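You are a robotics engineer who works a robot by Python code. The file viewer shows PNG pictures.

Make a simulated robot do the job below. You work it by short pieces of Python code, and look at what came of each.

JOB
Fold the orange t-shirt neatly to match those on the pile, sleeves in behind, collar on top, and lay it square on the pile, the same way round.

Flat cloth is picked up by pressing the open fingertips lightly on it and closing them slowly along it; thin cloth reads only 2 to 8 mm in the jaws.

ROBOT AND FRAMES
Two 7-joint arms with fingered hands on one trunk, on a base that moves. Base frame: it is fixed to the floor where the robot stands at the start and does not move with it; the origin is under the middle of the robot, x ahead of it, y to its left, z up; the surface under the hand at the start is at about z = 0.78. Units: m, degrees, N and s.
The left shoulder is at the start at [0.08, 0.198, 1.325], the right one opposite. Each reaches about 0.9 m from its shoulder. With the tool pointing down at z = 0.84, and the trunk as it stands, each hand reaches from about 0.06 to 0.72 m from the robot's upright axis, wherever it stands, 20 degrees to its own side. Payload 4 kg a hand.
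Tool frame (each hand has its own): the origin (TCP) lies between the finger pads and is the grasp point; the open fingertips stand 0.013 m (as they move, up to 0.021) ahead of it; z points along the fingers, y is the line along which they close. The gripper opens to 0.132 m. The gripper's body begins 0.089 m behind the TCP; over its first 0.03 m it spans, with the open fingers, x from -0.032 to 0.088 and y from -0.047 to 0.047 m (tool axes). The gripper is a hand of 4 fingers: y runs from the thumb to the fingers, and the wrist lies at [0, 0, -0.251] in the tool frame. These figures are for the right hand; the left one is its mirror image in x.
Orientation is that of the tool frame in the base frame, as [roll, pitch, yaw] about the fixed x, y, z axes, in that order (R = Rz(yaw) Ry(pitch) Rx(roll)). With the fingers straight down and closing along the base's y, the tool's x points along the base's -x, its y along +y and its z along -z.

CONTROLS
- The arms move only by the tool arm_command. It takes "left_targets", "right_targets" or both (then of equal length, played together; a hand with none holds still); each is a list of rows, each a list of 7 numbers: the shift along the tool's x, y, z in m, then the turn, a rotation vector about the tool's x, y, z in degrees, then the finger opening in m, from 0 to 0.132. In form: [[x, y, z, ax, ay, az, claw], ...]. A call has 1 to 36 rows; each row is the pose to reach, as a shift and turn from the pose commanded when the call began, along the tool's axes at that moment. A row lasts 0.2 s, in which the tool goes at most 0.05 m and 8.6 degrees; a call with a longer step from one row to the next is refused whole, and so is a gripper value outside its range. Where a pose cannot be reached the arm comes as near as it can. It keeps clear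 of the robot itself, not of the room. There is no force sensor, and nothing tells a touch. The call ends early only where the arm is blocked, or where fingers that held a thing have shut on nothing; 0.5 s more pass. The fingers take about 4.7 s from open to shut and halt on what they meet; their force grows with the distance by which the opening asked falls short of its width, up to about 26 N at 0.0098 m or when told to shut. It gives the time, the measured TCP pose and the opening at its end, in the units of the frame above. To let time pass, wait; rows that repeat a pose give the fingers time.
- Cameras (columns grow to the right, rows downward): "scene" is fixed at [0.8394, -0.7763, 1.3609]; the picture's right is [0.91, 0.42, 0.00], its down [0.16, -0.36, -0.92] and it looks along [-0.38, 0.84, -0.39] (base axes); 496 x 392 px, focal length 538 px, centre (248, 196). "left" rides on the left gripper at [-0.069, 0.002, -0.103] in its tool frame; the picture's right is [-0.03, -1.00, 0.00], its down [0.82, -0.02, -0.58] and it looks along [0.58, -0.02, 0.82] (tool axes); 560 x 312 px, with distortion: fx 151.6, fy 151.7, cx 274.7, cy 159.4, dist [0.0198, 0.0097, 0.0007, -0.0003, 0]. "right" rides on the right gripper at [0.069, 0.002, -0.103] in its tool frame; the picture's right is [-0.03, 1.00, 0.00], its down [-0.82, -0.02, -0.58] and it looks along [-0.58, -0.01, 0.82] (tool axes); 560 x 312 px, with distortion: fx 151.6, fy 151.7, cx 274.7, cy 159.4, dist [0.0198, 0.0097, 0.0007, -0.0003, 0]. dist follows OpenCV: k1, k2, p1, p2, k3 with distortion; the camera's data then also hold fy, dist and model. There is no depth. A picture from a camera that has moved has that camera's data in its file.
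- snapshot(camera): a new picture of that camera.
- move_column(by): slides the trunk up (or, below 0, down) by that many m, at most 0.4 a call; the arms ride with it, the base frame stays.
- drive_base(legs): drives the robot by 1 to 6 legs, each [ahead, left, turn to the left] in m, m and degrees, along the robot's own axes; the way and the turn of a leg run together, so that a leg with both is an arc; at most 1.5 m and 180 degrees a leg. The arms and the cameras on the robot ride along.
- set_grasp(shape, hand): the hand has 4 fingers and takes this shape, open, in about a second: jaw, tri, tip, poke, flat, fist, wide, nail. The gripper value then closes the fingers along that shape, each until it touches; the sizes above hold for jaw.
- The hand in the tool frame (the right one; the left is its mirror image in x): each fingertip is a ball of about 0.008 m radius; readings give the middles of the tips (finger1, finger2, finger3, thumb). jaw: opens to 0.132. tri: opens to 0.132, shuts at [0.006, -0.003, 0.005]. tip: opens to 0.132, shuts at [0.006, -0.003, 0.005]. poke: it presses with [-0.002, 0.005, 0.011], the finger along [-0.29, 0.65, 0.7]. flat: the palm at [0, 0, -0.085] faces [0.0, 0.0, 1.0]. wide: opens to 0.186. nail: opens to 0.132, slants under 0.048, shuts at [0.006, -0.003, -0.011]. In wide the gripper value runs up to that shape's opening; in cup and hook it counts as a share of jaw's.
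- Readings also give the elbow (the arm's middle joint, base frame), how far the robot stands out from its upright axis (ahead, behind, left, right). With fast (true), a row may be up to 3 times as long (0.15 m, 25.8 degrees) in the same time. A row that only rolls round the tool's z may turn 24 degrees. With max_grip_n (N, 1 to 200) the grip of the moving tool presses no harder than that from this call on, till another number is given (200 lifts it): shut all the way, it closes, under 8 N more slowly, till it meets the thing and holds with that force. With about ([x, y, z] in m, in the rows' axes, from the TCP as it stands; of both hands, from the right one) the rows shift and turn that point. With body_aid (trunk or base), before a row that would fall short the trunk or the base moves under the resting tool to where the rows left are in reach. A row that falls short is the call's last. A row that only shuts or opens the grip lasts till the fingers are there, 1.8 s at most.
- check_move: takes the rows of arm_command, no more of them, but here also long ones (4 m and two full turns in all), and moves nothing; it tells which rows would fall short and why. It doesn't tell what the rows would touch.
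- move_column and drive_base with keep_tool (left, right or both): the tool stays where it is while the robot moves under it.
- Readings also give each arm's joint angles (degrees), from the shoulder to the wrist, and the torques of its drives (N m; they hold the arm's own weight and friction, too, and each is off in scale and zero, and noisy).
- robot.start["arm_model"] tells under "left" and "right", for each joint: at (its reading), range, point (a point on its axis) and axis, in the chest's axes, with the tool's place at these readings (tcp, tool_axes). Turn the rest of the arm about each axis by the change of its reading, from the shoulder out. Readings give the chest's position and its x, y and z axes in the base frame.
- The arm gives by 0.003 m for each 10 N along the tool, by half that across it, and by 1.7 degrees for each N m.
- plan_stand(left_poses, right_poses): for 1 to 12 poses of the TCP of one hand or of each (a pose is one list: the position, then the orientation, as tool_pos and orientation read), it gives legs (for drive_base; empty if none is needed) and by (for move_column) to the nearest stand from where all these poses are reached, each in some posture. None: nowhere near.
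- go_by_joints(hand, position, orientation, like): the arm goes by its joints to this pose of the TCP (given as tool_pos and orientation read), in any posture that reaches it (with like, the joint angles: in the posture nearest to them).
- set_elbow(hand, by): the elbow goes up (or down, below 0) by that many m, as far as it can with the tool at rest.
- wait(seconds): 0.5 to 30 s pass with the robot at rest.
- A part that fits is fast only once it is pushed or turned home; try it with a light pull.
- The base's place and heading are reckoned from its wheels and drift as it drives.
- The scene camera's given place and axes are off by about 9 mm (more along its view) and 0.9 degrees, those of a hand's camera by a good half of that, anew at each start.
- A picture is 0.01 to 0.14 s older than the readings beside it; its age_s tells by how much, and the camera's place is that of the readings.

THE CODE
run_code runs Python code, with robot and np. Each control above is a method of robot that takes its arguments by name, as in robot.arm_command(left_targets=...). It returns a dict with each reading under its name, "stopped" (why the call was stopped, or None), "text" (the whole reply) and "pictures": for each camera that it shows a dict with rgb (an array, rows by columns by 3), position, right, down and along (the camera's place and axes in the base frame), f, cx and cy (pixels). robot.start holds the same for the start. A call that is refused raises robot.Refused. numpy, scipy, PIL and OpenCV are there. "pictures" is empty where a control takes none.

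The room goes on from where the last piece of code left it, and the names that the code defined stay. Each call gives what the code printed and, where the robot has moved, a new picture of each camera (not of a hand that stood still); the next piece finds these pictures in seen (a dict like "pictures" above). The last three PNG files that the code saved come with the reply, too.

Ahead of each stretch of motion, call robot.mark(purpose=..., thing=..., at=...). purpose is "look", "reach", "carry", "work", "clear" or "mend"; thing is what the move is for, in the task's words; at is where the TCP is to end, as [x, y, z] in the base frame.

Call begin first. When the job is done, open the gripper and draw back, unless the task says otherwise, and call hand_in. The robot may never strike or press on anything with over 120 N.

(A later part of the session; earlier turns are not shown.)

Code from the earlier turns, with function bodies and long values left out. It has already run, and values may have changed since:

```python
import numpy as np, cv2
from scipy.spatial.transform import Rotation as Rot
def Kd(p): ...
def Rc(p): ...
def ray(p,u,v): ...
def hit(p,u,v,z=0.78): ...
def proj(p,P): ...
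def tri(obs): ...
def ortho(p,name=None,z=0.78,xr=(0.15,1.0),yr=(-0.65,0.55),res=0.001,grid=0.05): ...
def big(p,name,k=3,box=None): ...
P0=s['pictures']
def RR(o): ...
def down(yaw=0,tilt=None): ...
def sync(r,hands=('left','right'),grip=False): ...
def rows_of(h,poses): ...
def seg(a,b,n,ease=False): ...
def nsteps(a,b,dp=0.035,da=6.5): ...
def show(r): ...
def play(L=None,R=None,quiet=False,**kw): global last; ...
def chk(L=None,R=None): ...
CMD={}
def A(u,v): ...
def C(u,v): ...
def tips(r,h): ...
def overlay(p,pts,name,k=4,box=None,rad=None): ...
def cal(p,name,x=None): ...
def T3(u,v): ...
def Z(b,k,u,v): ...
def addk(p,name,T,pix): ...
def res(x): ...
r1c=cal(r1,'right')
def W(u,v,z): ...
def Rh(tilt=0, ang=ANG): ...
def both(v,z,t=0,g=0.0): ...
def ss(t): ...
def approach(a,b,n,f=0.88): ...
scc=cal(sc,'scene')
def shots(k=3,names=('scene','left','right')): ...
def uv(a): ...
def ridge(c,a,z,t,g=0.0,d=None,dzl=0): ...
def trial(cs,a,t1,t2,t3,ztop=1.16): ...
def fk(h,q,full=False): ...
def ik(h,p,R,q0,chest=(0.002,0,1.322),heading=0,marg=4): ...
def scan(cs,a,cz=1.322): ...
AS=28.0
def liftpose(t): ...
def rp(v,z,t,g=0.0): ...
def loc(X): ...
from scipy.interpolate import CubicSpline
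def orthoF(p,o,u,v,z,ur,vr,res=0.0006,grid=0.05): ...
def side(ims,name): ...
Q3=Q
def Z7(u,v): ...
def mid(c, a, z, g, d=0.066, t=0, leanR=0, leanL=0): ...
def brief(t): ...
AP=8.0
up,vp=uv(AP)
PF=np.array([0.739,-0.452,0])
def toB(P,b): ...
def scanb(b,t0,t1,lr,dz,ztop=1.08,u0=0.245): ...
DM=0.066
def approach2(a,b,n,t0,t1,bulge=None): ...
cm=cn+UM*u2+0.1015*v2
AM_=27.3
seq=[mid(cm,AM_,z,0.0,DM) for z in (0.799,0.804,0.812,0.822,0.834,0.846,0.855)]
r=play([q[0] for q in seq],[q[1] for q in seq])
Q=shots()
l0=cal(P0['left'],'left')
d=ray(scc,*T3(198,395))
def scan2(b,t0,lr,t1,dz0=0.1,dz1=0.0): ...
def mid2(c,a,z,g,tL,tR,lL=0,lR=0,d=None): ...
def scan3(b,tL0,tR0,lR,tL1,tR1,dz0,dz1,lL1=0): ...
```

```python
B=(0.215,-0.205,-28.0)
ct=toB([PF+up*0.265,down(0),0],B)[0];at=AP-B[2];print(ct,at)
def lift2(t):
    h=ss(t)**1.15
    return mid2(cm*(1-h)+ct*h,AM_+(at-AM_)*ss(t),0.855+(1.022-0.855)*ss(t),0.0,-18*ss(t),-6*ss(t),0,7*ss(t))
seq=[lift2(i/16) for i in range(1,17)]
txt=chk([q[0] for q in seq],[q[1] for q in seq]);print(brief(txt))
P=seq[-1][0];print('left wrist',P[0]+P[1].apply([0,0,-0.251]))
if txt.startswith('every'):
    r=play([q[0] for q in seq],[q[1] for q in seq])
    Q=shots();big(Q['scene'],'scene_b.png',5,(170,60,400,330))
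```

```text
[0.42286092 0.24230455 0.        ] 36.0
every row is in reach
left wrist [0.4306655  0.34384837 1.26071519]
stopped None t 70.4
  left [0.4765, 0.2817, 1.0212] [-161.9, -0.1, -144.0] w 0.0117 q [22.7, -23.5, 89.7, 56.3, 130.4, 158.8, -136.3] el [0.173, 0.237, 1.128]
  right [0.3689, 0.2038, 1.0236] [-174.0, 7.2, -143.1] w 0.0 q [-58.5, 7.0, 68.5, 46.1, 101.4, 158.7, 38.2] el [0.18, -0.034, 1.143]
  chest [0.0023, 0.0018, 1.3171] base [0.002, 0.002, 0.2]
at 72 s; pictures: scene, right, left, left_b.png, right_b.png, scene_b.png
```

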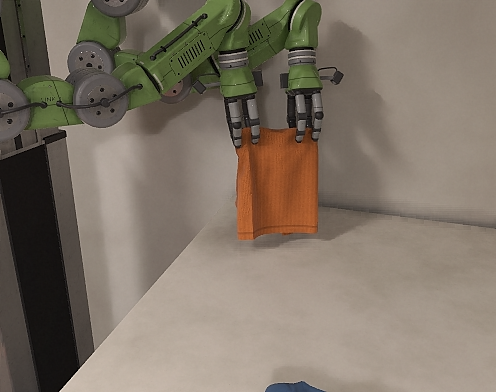

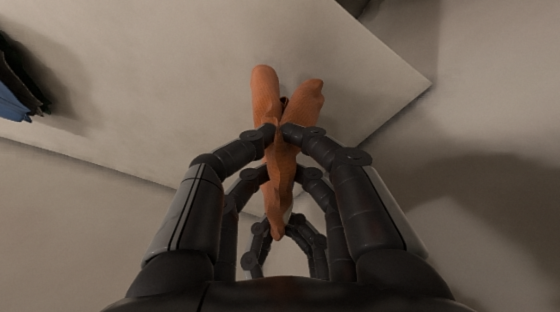

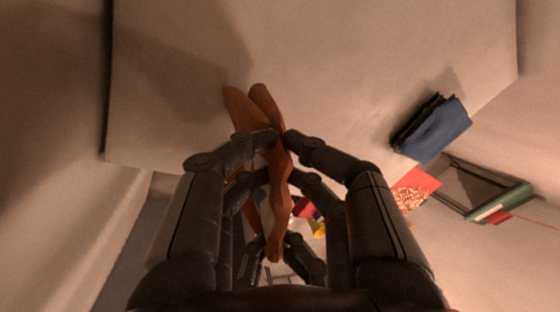

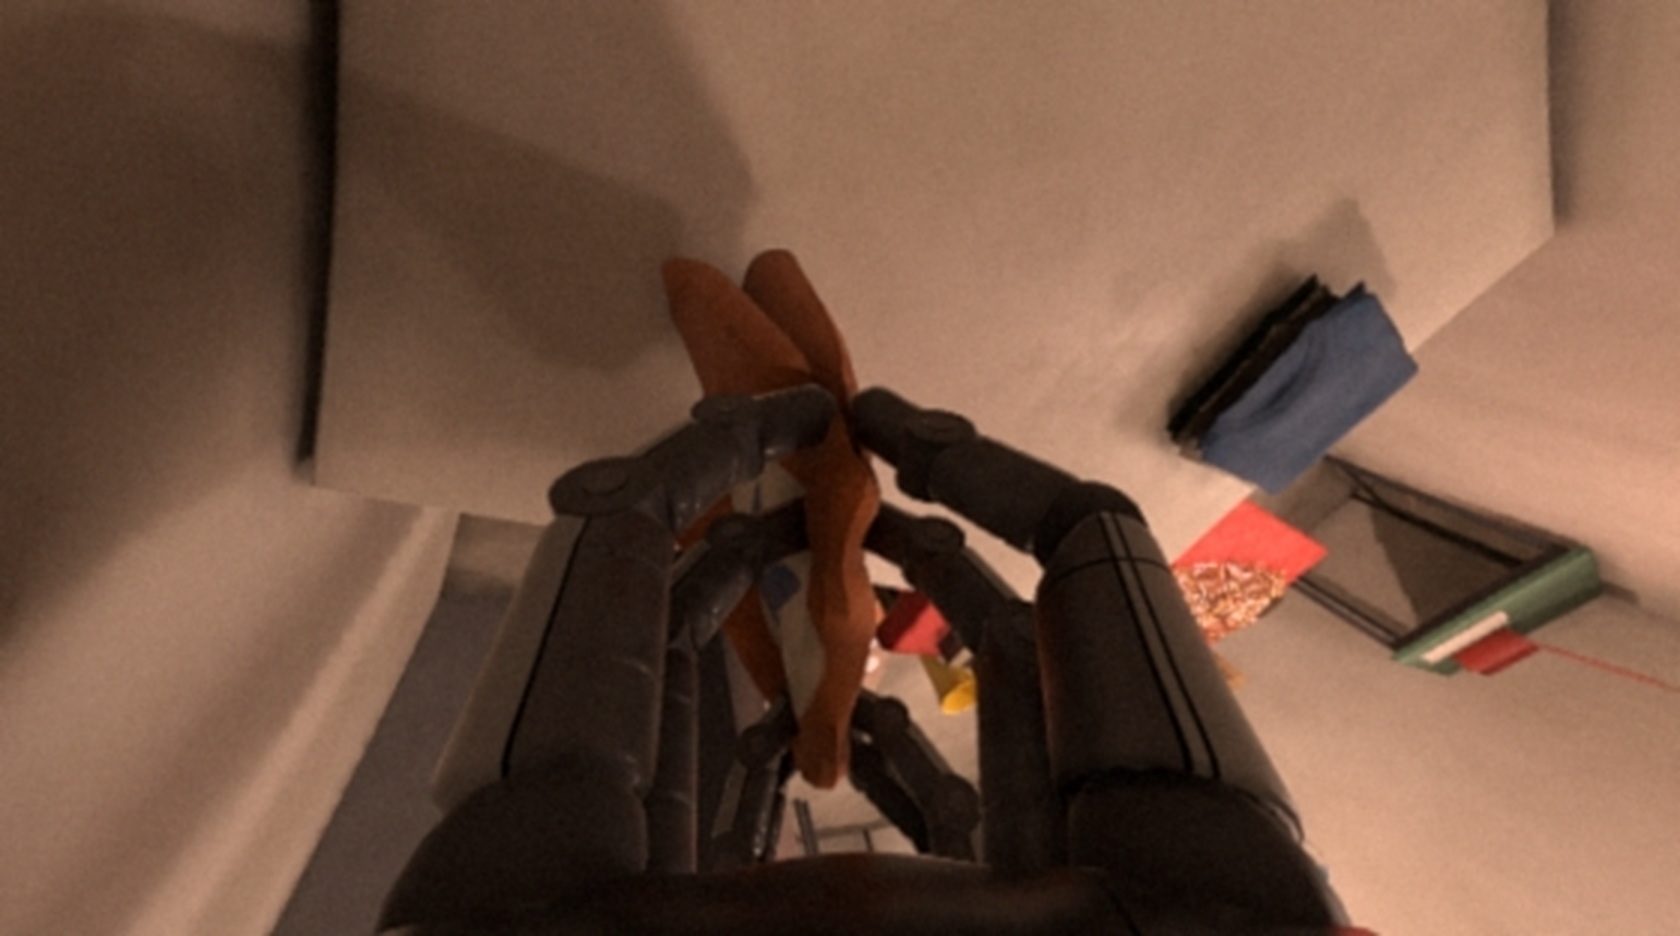

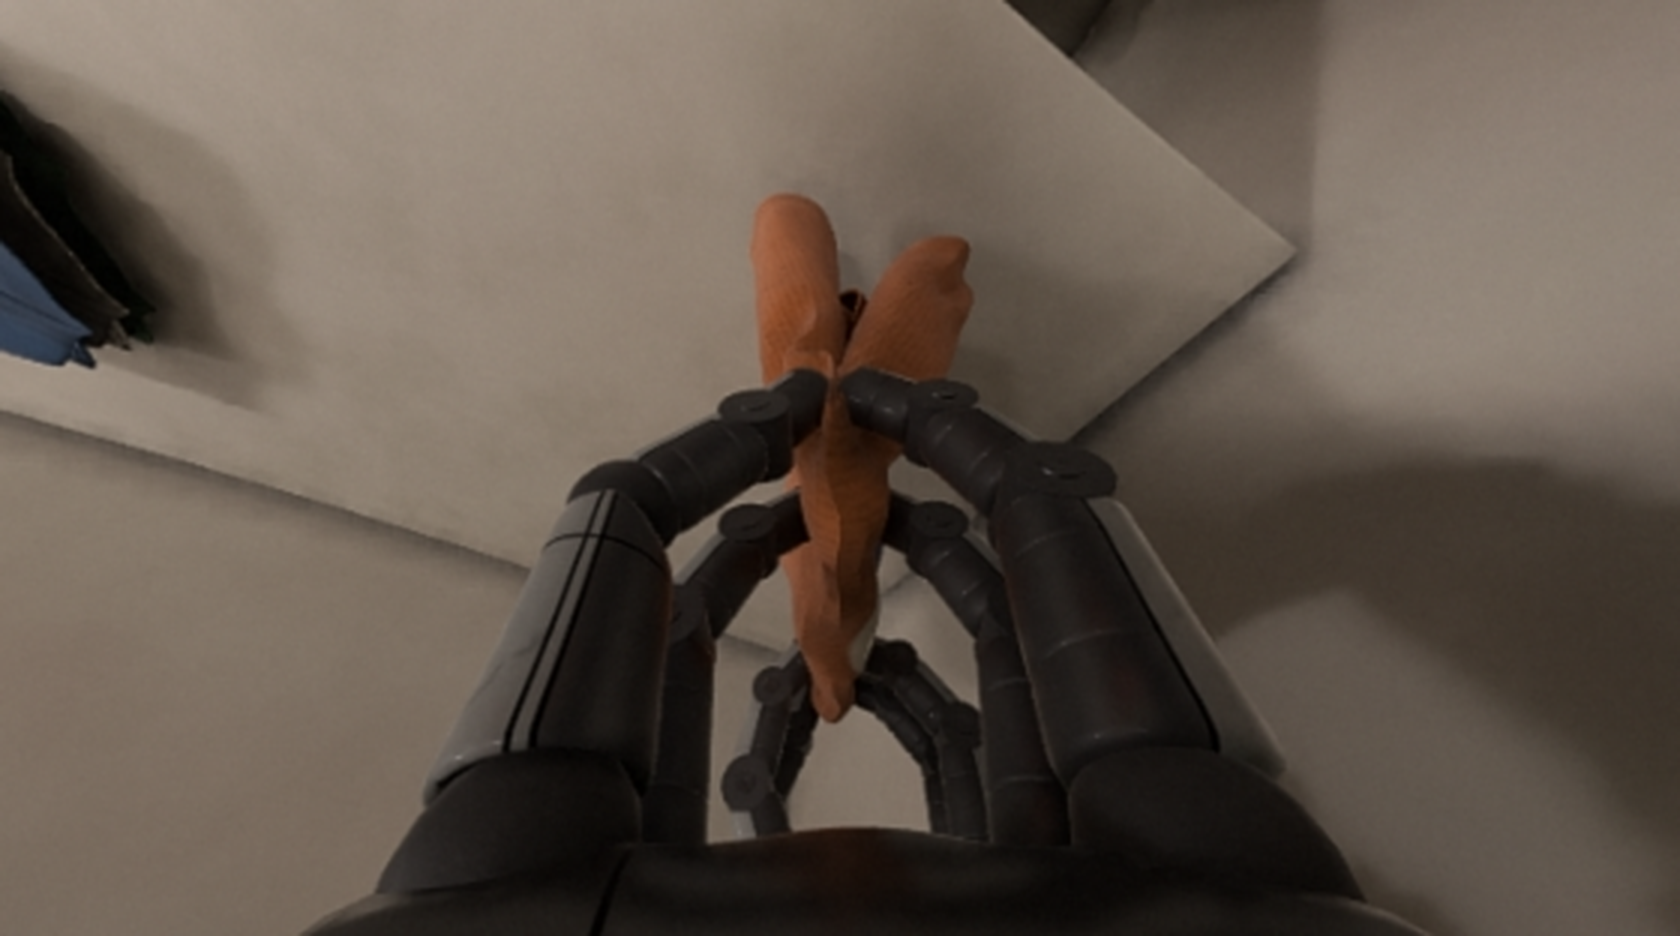

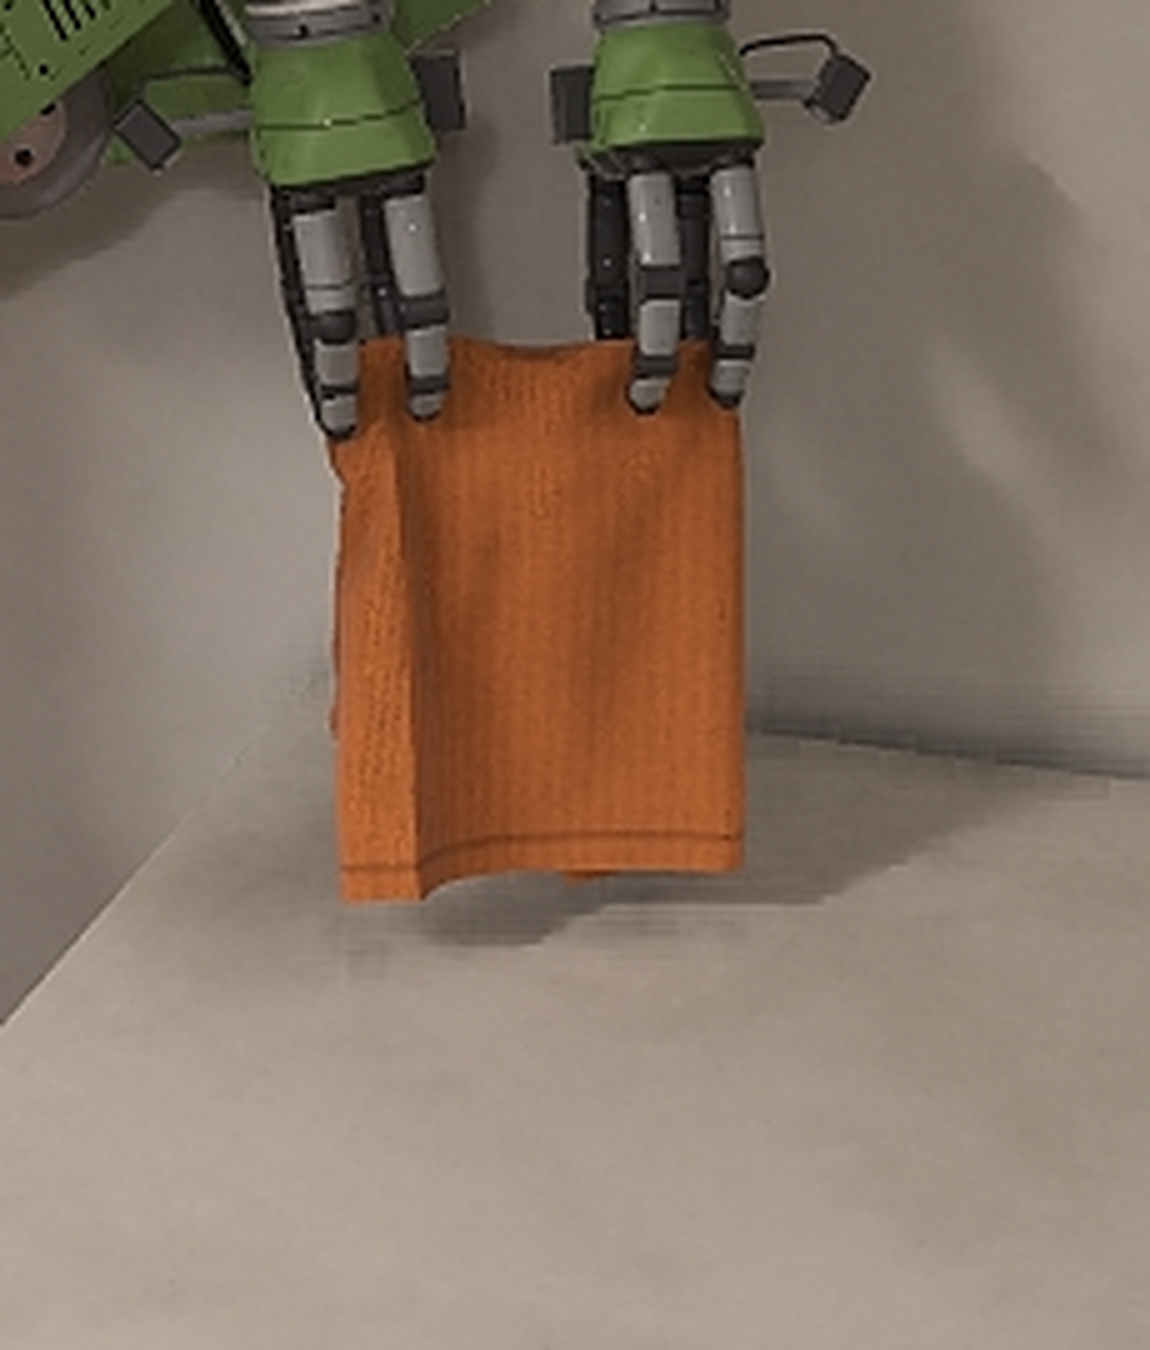

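```python
ut,vt=uv(at)
def loc2(X): return np.round([(X-ct)@ut,(X-ct)@vt,X[2]],3)
def Z5(u,v): return Z((170,60),5,u,v)
X,e=tri([(Q['right'],*T3(790,195)),(Q['scene'],*Z5(343,901))]);print('hem near',loc2(X),e)
X,e=tri([(Q['left'],*T3(775,250)),(Q['scene'],*Z5(742,867))]);print('hem far',loc2(X),e)
for uu in (-0.02,0,0.02,0.04):
    d=ray(Q['scene'],*Z5(578,884));o=Q['scene']['position'];k=(uu-(o-ct)@ut)/(d@ut);print('lowest bit',loc2(o+k*d))
for n,a,v in (('right',(962,240),-0.088),('left',(668,262),0.085),('right',(852,293),-0.06)):
    d=ray(Q[n],*T3(*a));o=Q[n]['position'];print(n,[loc2(o+d*(z-o[2])/d[2]) for z in (0.82,0.85,0.88)])
big(Q['right'],'a.png',10,(230,50,350,150));big(Q['left'],'b.png',10,(200,70,320,170));big(Q['scene'],'c.png',10,(225,190,335,255))
```

```text
hem near [-0.043 -0.091  0.807] [array([ 0., -0.]), array([0., 0.])]
hem far [-0.037  0.091  0.802] [array([ 0.3, -1.1]), array([-0.9, -0.1])]
lowest bit [-0.02   0.022  0.791]
lowest bit [-0.     0.027  0.781]
lowest bit [0.02  0.033 0.77 ]
lowest bit [0.04  0.038 0.759]
right [array([ 0.059, -0.071,  0.82 ]), array([ 0.054, -0.079,  0.85 ]), array([ 0.049, -0.087,  0.88 ])]
left [array([0.03 , 0.087, 0.82 ]), array([0.031, 0.092, 0.85 ]), array([0.031, 0.098, 0.88 ])]
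right [array([-0.005, -0.039,  0.82 ]), array([-0.003, -0.05 ,  0.85 ]), array([-0.002, -0.062,  0.88 ])]
at 72 s; pictures: a.png, b.png, c.png
```

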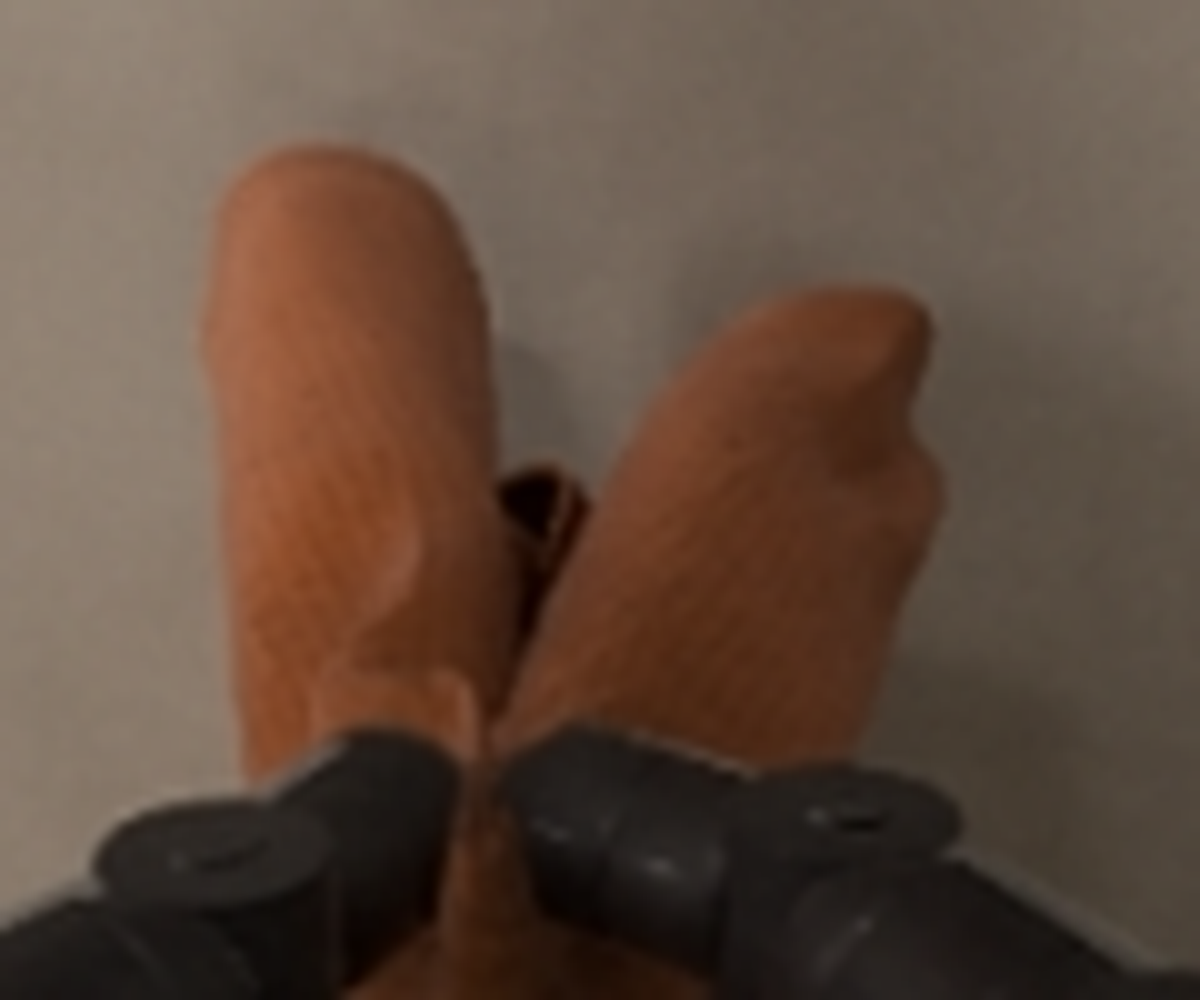

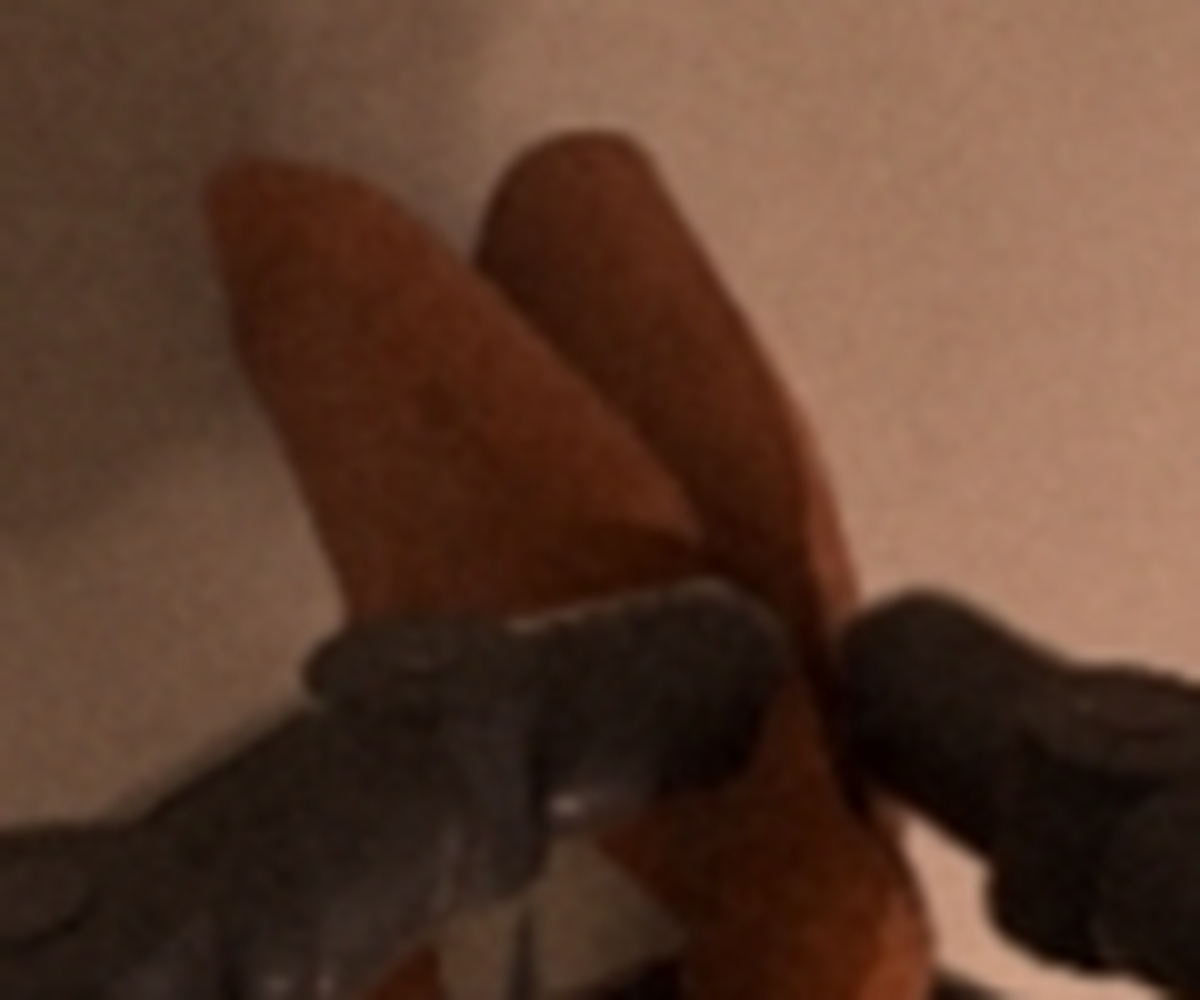

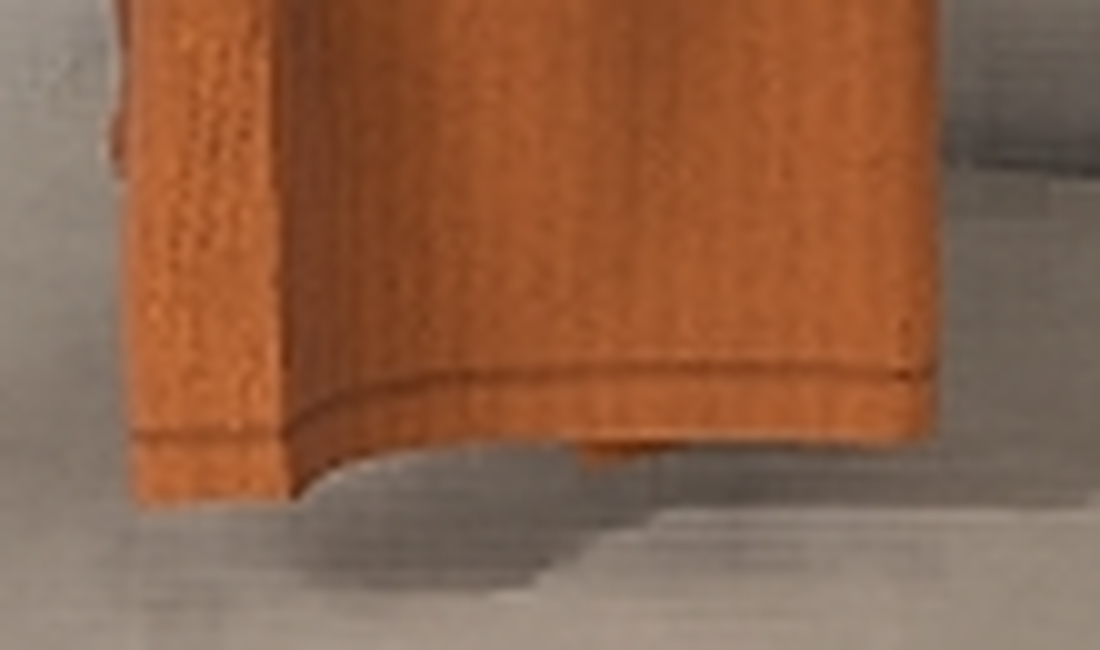

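```python
B=(0.215,-0.182,-28.0)
b0=last['robot x, y, heading'];th=np.radians(B[2])
dxy=np.array([B[0],B[1]])
Vm=np.array([[np.sin(th),-(1-np.cos(th))],[1-np.cos(th),np.sin(th)]])/th
al=np.linalg.solve(Vm,dxy);print(al)
def scan4(b):
    lay=[mid2(PF+up*0.25,AP,1.028,0,-18,-6,0,7),mid2(PF+up*0.21,AP,1.03,0,-14,-4,0,6),mid2(PF+up*0.13,AP,0.988,0,-4,5,0,3),mid2(PF+up*0.07,AP,0.91,0,8,14),mid2(PF+up*0.038,AP,0.866,0,15,20),mid2(PF-up*0.025,AP,0.875,0.05,0,7)]
    seq=[[toB(P,b) for P in q] for q in lay]
    print(b,brief(chk([q[0] for q in seq],[q[1] for q in seq])))
scan4(B)
Rb=Rot.from_euler('z',B[2],degrees=True)
endR=Rb.apply(CMD['right'][0])+[B[0],B[1],0]
robot.mark(purpose='carry',thing='folded orange t-shirt to the pile',at=[float(v) for v in endR])
Qpre=Q;Spre=last
r=robot.drive_base(legs=[[float(al[0]),float(al[1]),float(B[2])]]);last=r;show(r);sync(r)
Q=shots()
```

```text
[ 0.255175   -0.12582899]
(0.215, -0.182, -28.0) every row is in reach
stopped None t 77.0
  left [0.7673, -0.1631, 1.021] [-161.9, -0.2, -172.4] w 0.0117 q [22.8, -23.7, 89.8, 56.4, 130.3, 158.8, -136.2] el [0.479, -0.057, 1.128]
  right [0.6357, -0.1805, 1.0234] [-174.0, 7.1, -171.7] w 0.0 q [-58.6, 7.0, 68.7, 45.7, 101.2, 158.8, 38.0] el [0.356, -0.298, 1.144]
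  chest [0.2176, -0.1828, 1.3171] base [0.215, -0.1822, -28.4]
at 78 s; pictures: scene, right, left, scene_b.png, left_b.png, right_b.png
```

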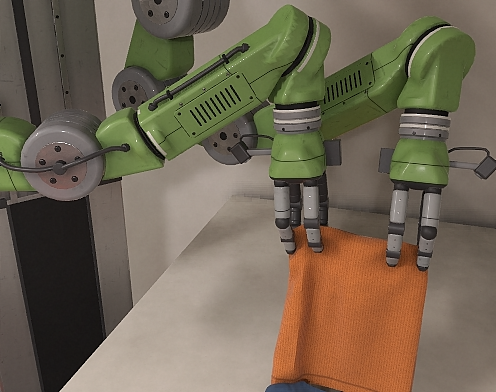

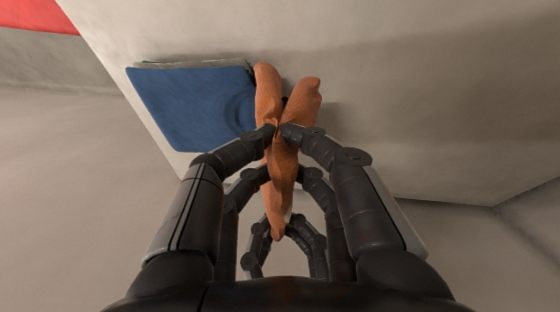

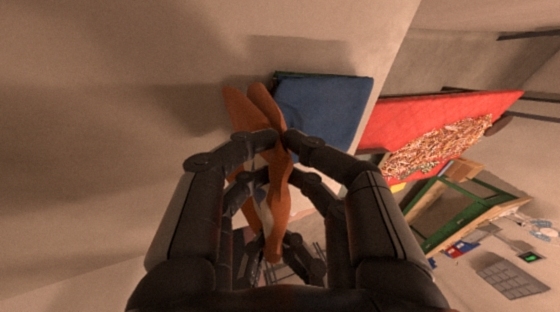

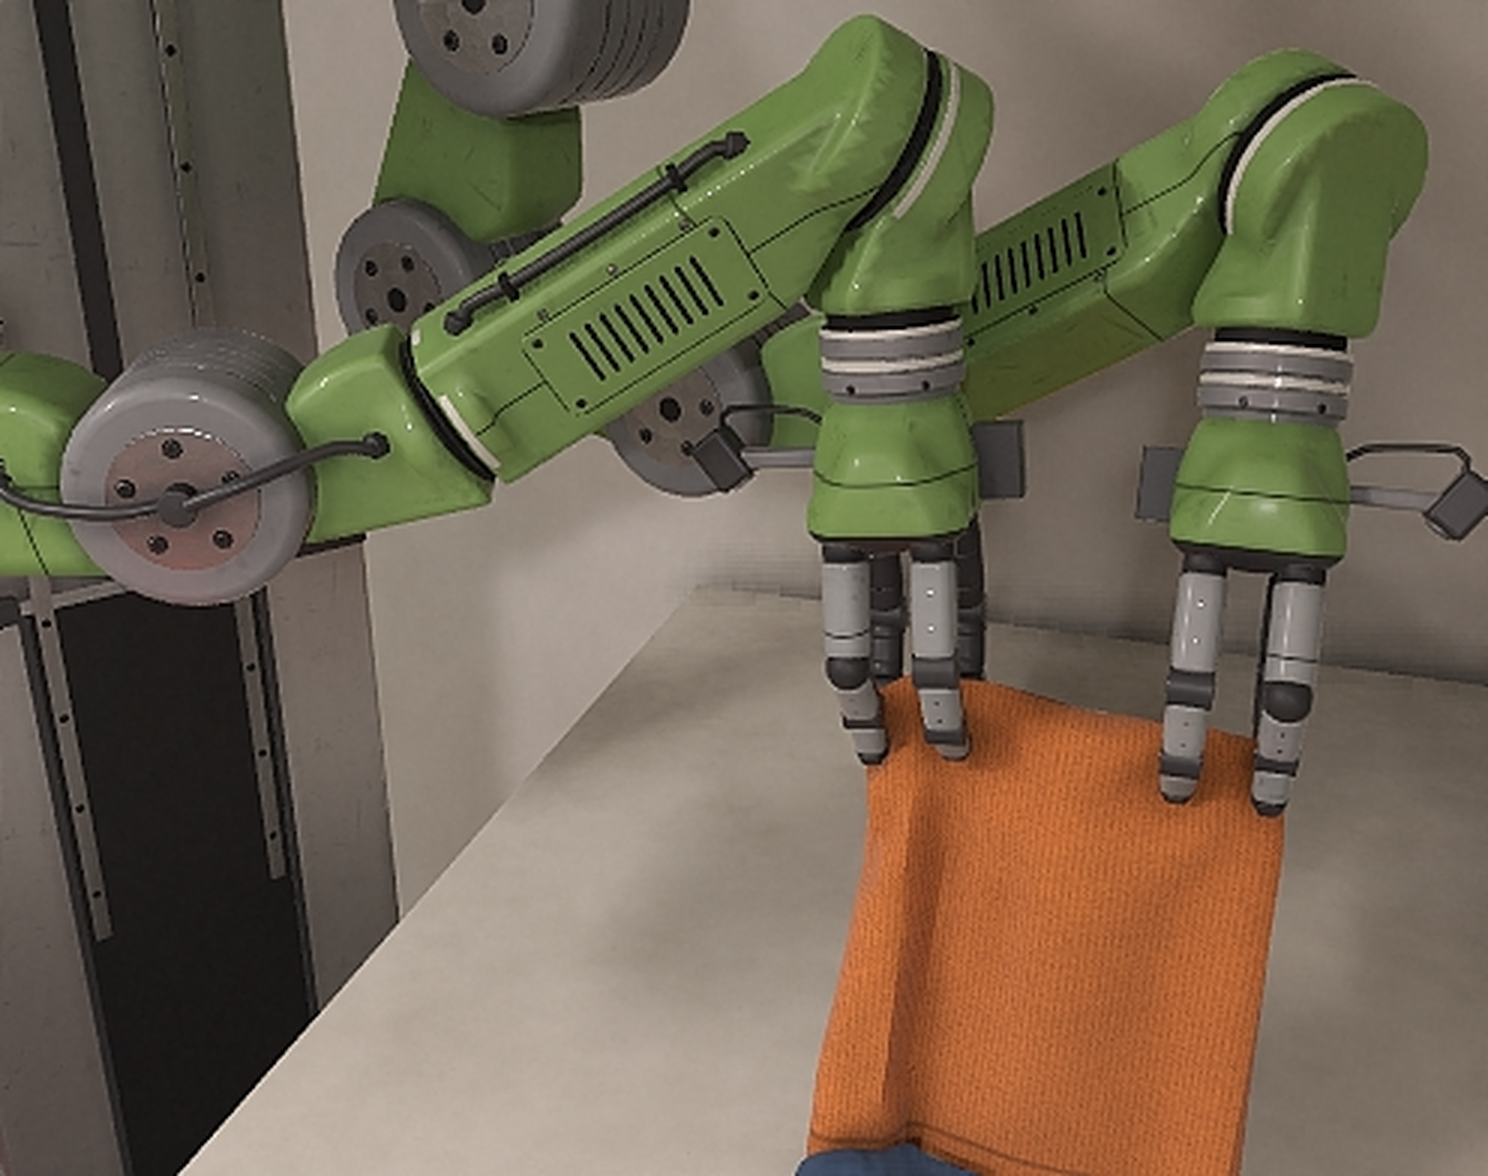

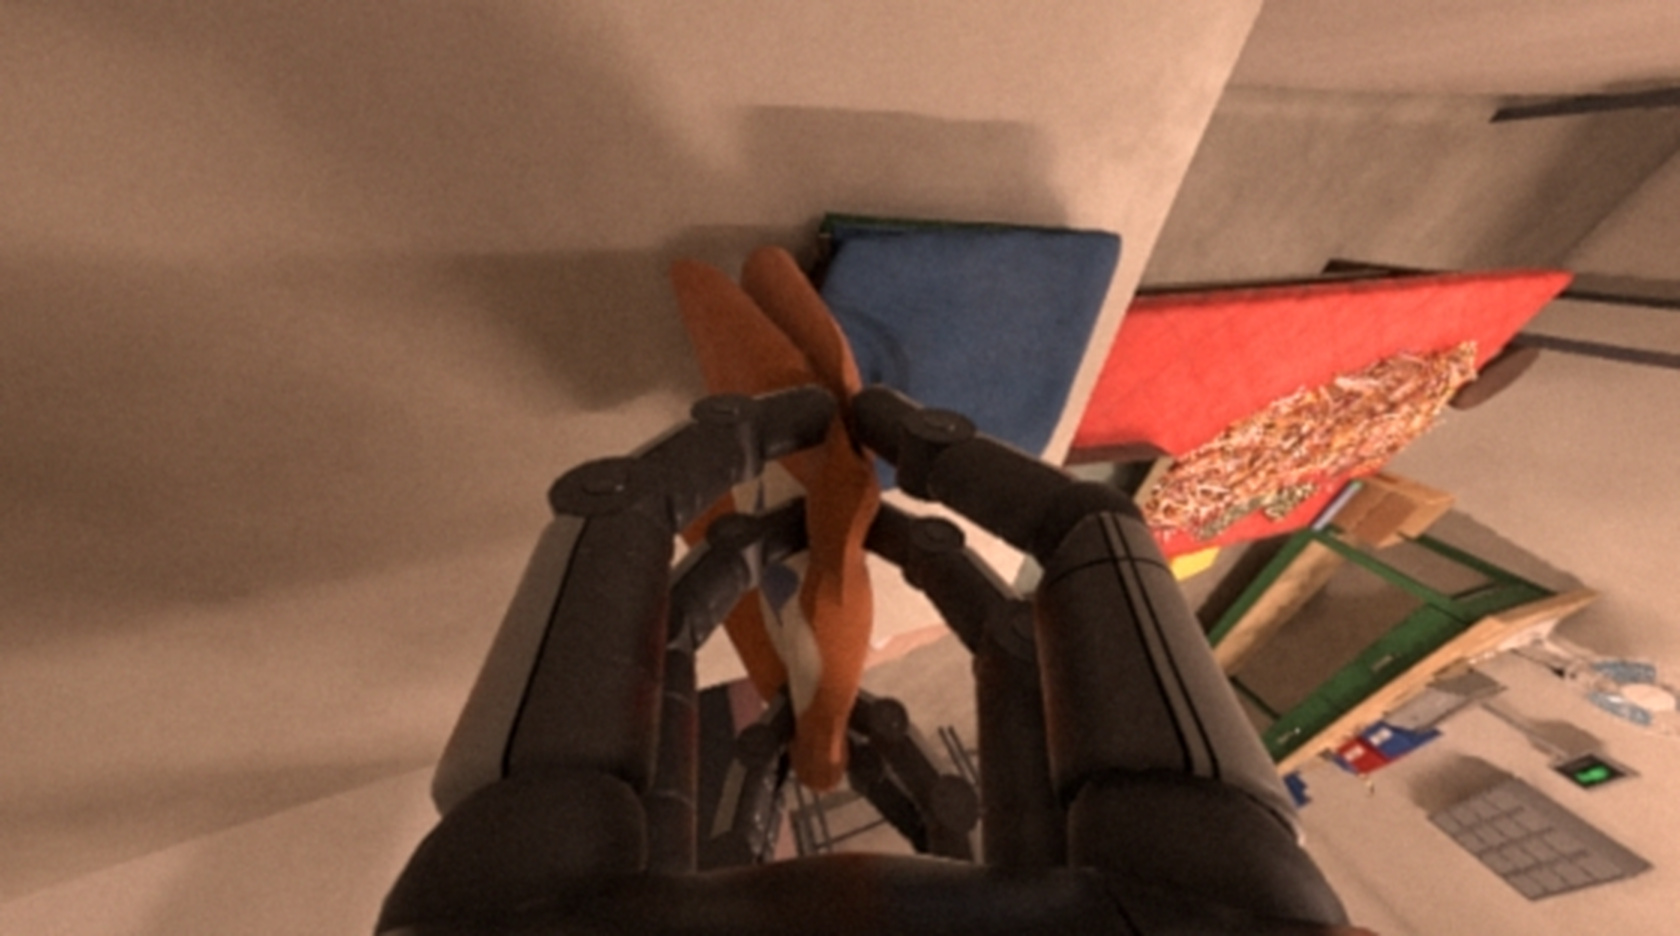

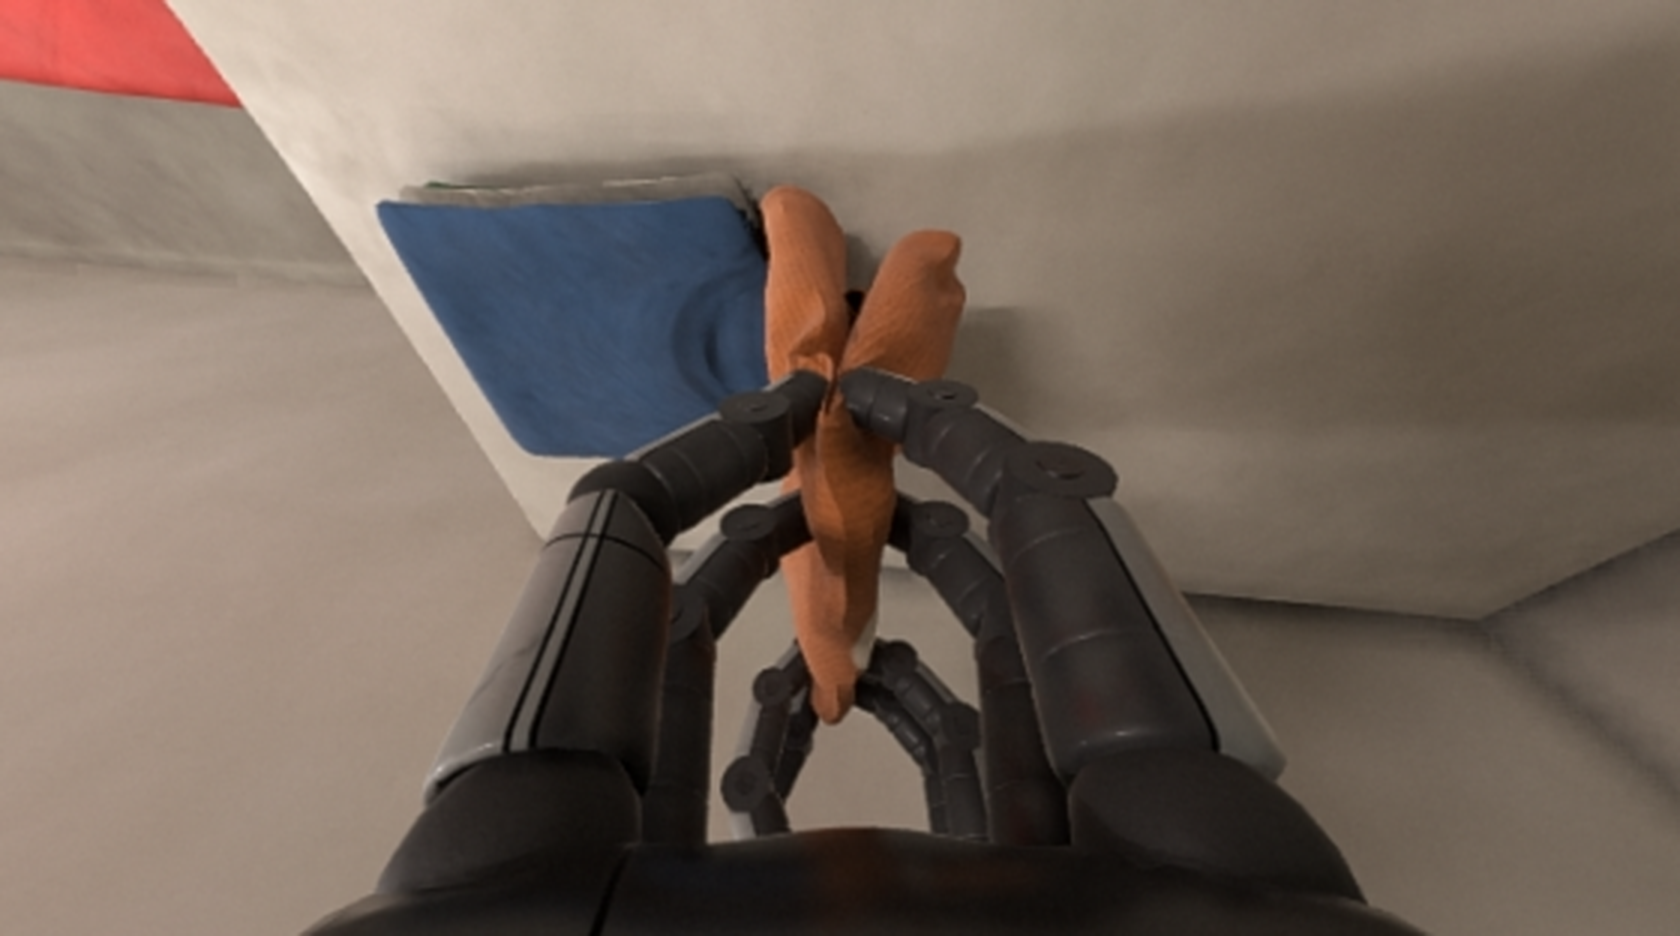

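```python
def locp(X): return np.round([(X-PF)@up,(X-PF)@vp,X[2]],3)
X,e=tri([(Q['left'],*T3(1118,238)),(Q['right'],*T3(527,453))]);print('far fold corner',locp(X),e)
side([orthoF(p,PF,up,vp,0.838,(-0.05,0.36),(-0.14,0.14)) for p in (r1c,Q['left'],Q['right'])],'a.png')
side([orthoF(p,PF,up,vp,0.845,(-0.05,0.36),(-0.14,0.14)) for p in (r1c,Q['left'],Q['right'])],'b.png')
overlay(Q['scene'],list(tips(last,'left'))+list(tips(last,'right')),'c.png',6,(260,210,460,290),0.008)
print(locp((CMD['left'][0]+CMD['right'][0])/2))
```

```text
far fold corner [0.002 0.096 0.837] [array([1.3, 0. ]), array([ 1. , -0.4])]
[0.283 0.002 1.022]
at 78 s; pictures: a.png, b.png, c.png
```

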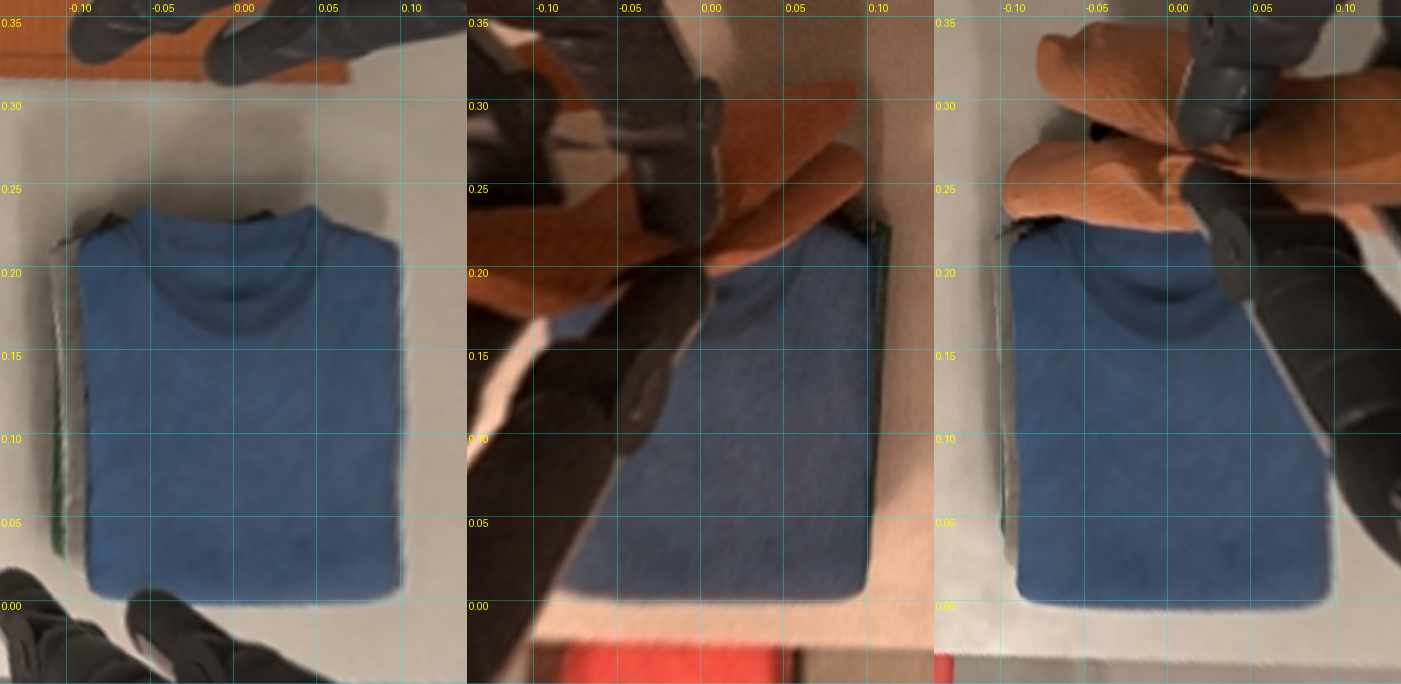

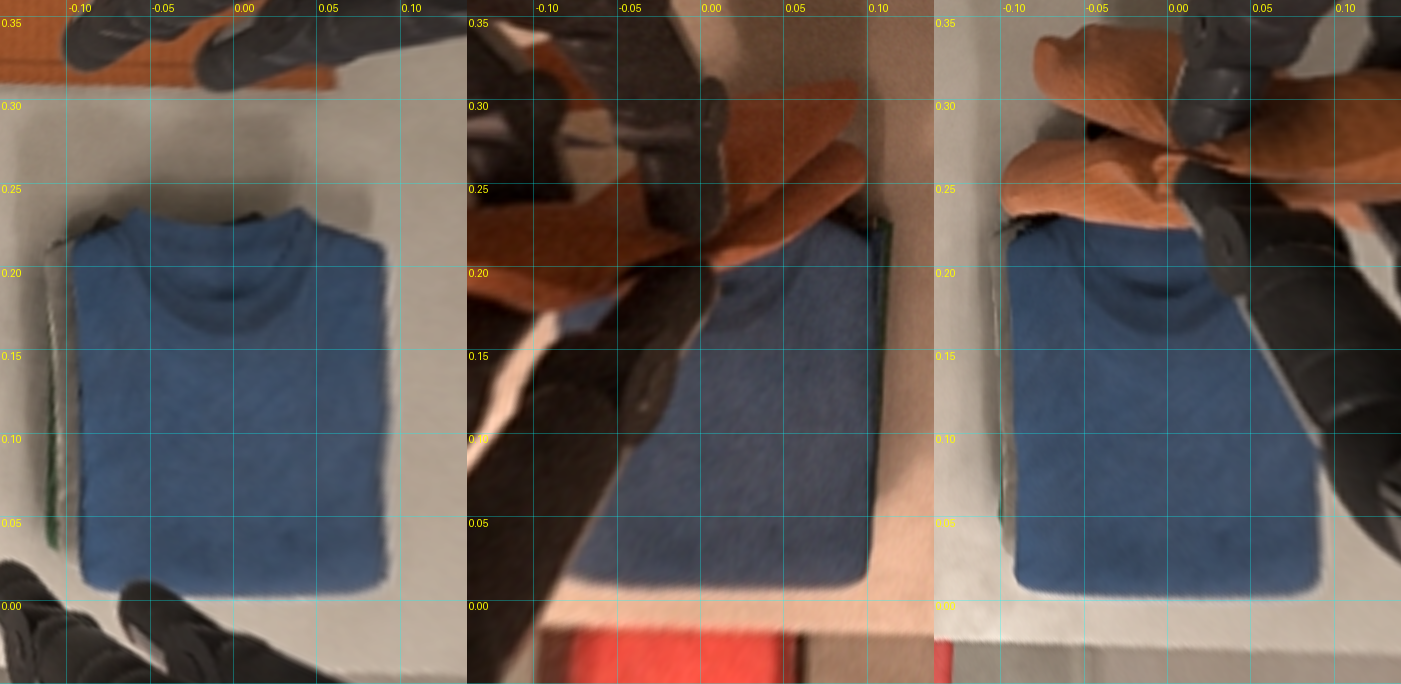

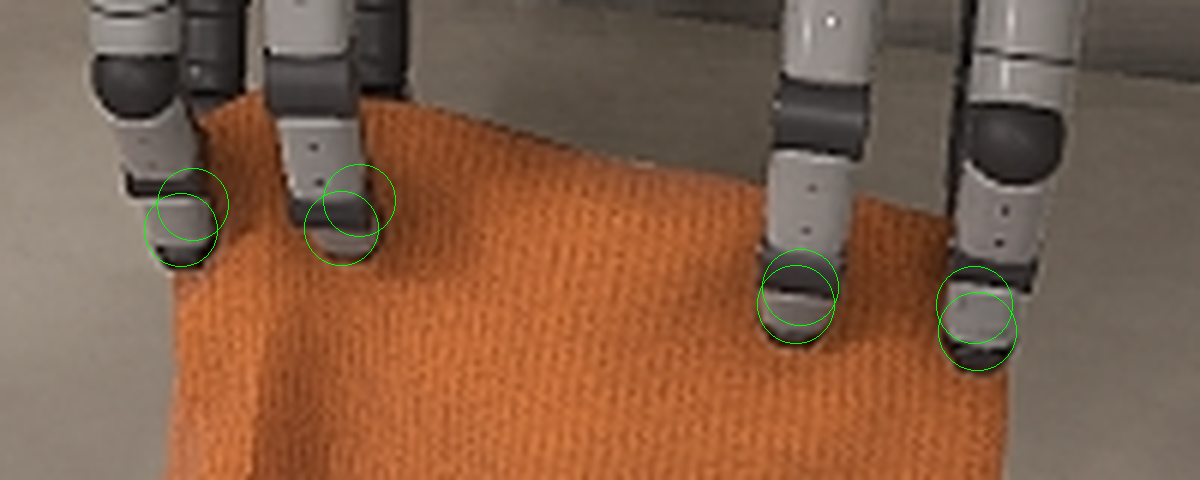

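```python
PC=PF+0.004*vp
key=np.array([ # u, z, tiltL, tiltR, leanR
[0.283,1.022,-18,-6,7],[0.25,1.027,-17,-5,6.5],[0.21,1.027,-14,-3,5.5],[0.17,1.012,-9,1,4],[0.13,0.985,-4,5,2.5],[0.095,0.948,2,10,1.2],[0.07,0.912,8,14,0.3],[0.053,0.885,13,18,0],[0.042,0.869,16,21,0]])
sl=np.r_[0,np.cumsum(np.linalg.norm(np.diff(key[:,:2],axis=0),axis=1))];kc=CubicSpline(sl,key)
def layp(s_,g=0.0):
    u_,z,tl,tr,lr=kc(s_);return mid2(PC+up*u_,AP,z,g,tl,tr,0,lr)
s1=sl[5];n=15
seq=[layp(s1*ss(i/n)) for i in range(1,n+1)]
rest=[layp(x) for x in np.linspace(s1,sl[-1],5)[1:]]
txt=chk([q[0] for q in seq+rest],[q[1] for q in seq+rest]);print(brief(txt))
if txt.startswith('every'):
    robot.mark(purpose='carry',thing='lay the folded orange t-shirt on the pile',at=[float(v) for v in rest[-1][1][0]])
    r=play([q[0] for q in seq],[q[1] for q in seq])
    Q=shots()
```

```text
every row is in reach
stopped None t 83.8
  left [0.7941, -0.3477, 0.9484] [178.3, 0.1, -171.8] w 0.0116 q [-8.1, 15.8, 52.7, 41.4, 121.7, 143.9, -102.6] el [0.551, -0.175, 1.132]
  right [0.6636, -0.3668, 0.9481] [169.9, 1.4, -172.4] w 0.0 q [-26.6, 3.6, 59.1, 50.8, 129.7, 149.4, 23.4] el [0.366, -0.4, 1.108]
  chest [0.2176, -0.1836, 1.321] base [0.2149, -0.1821, -28.4]
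at 84 s; pictures: scene, right, left, scene_b.png, left_b.png, right_b.png
```

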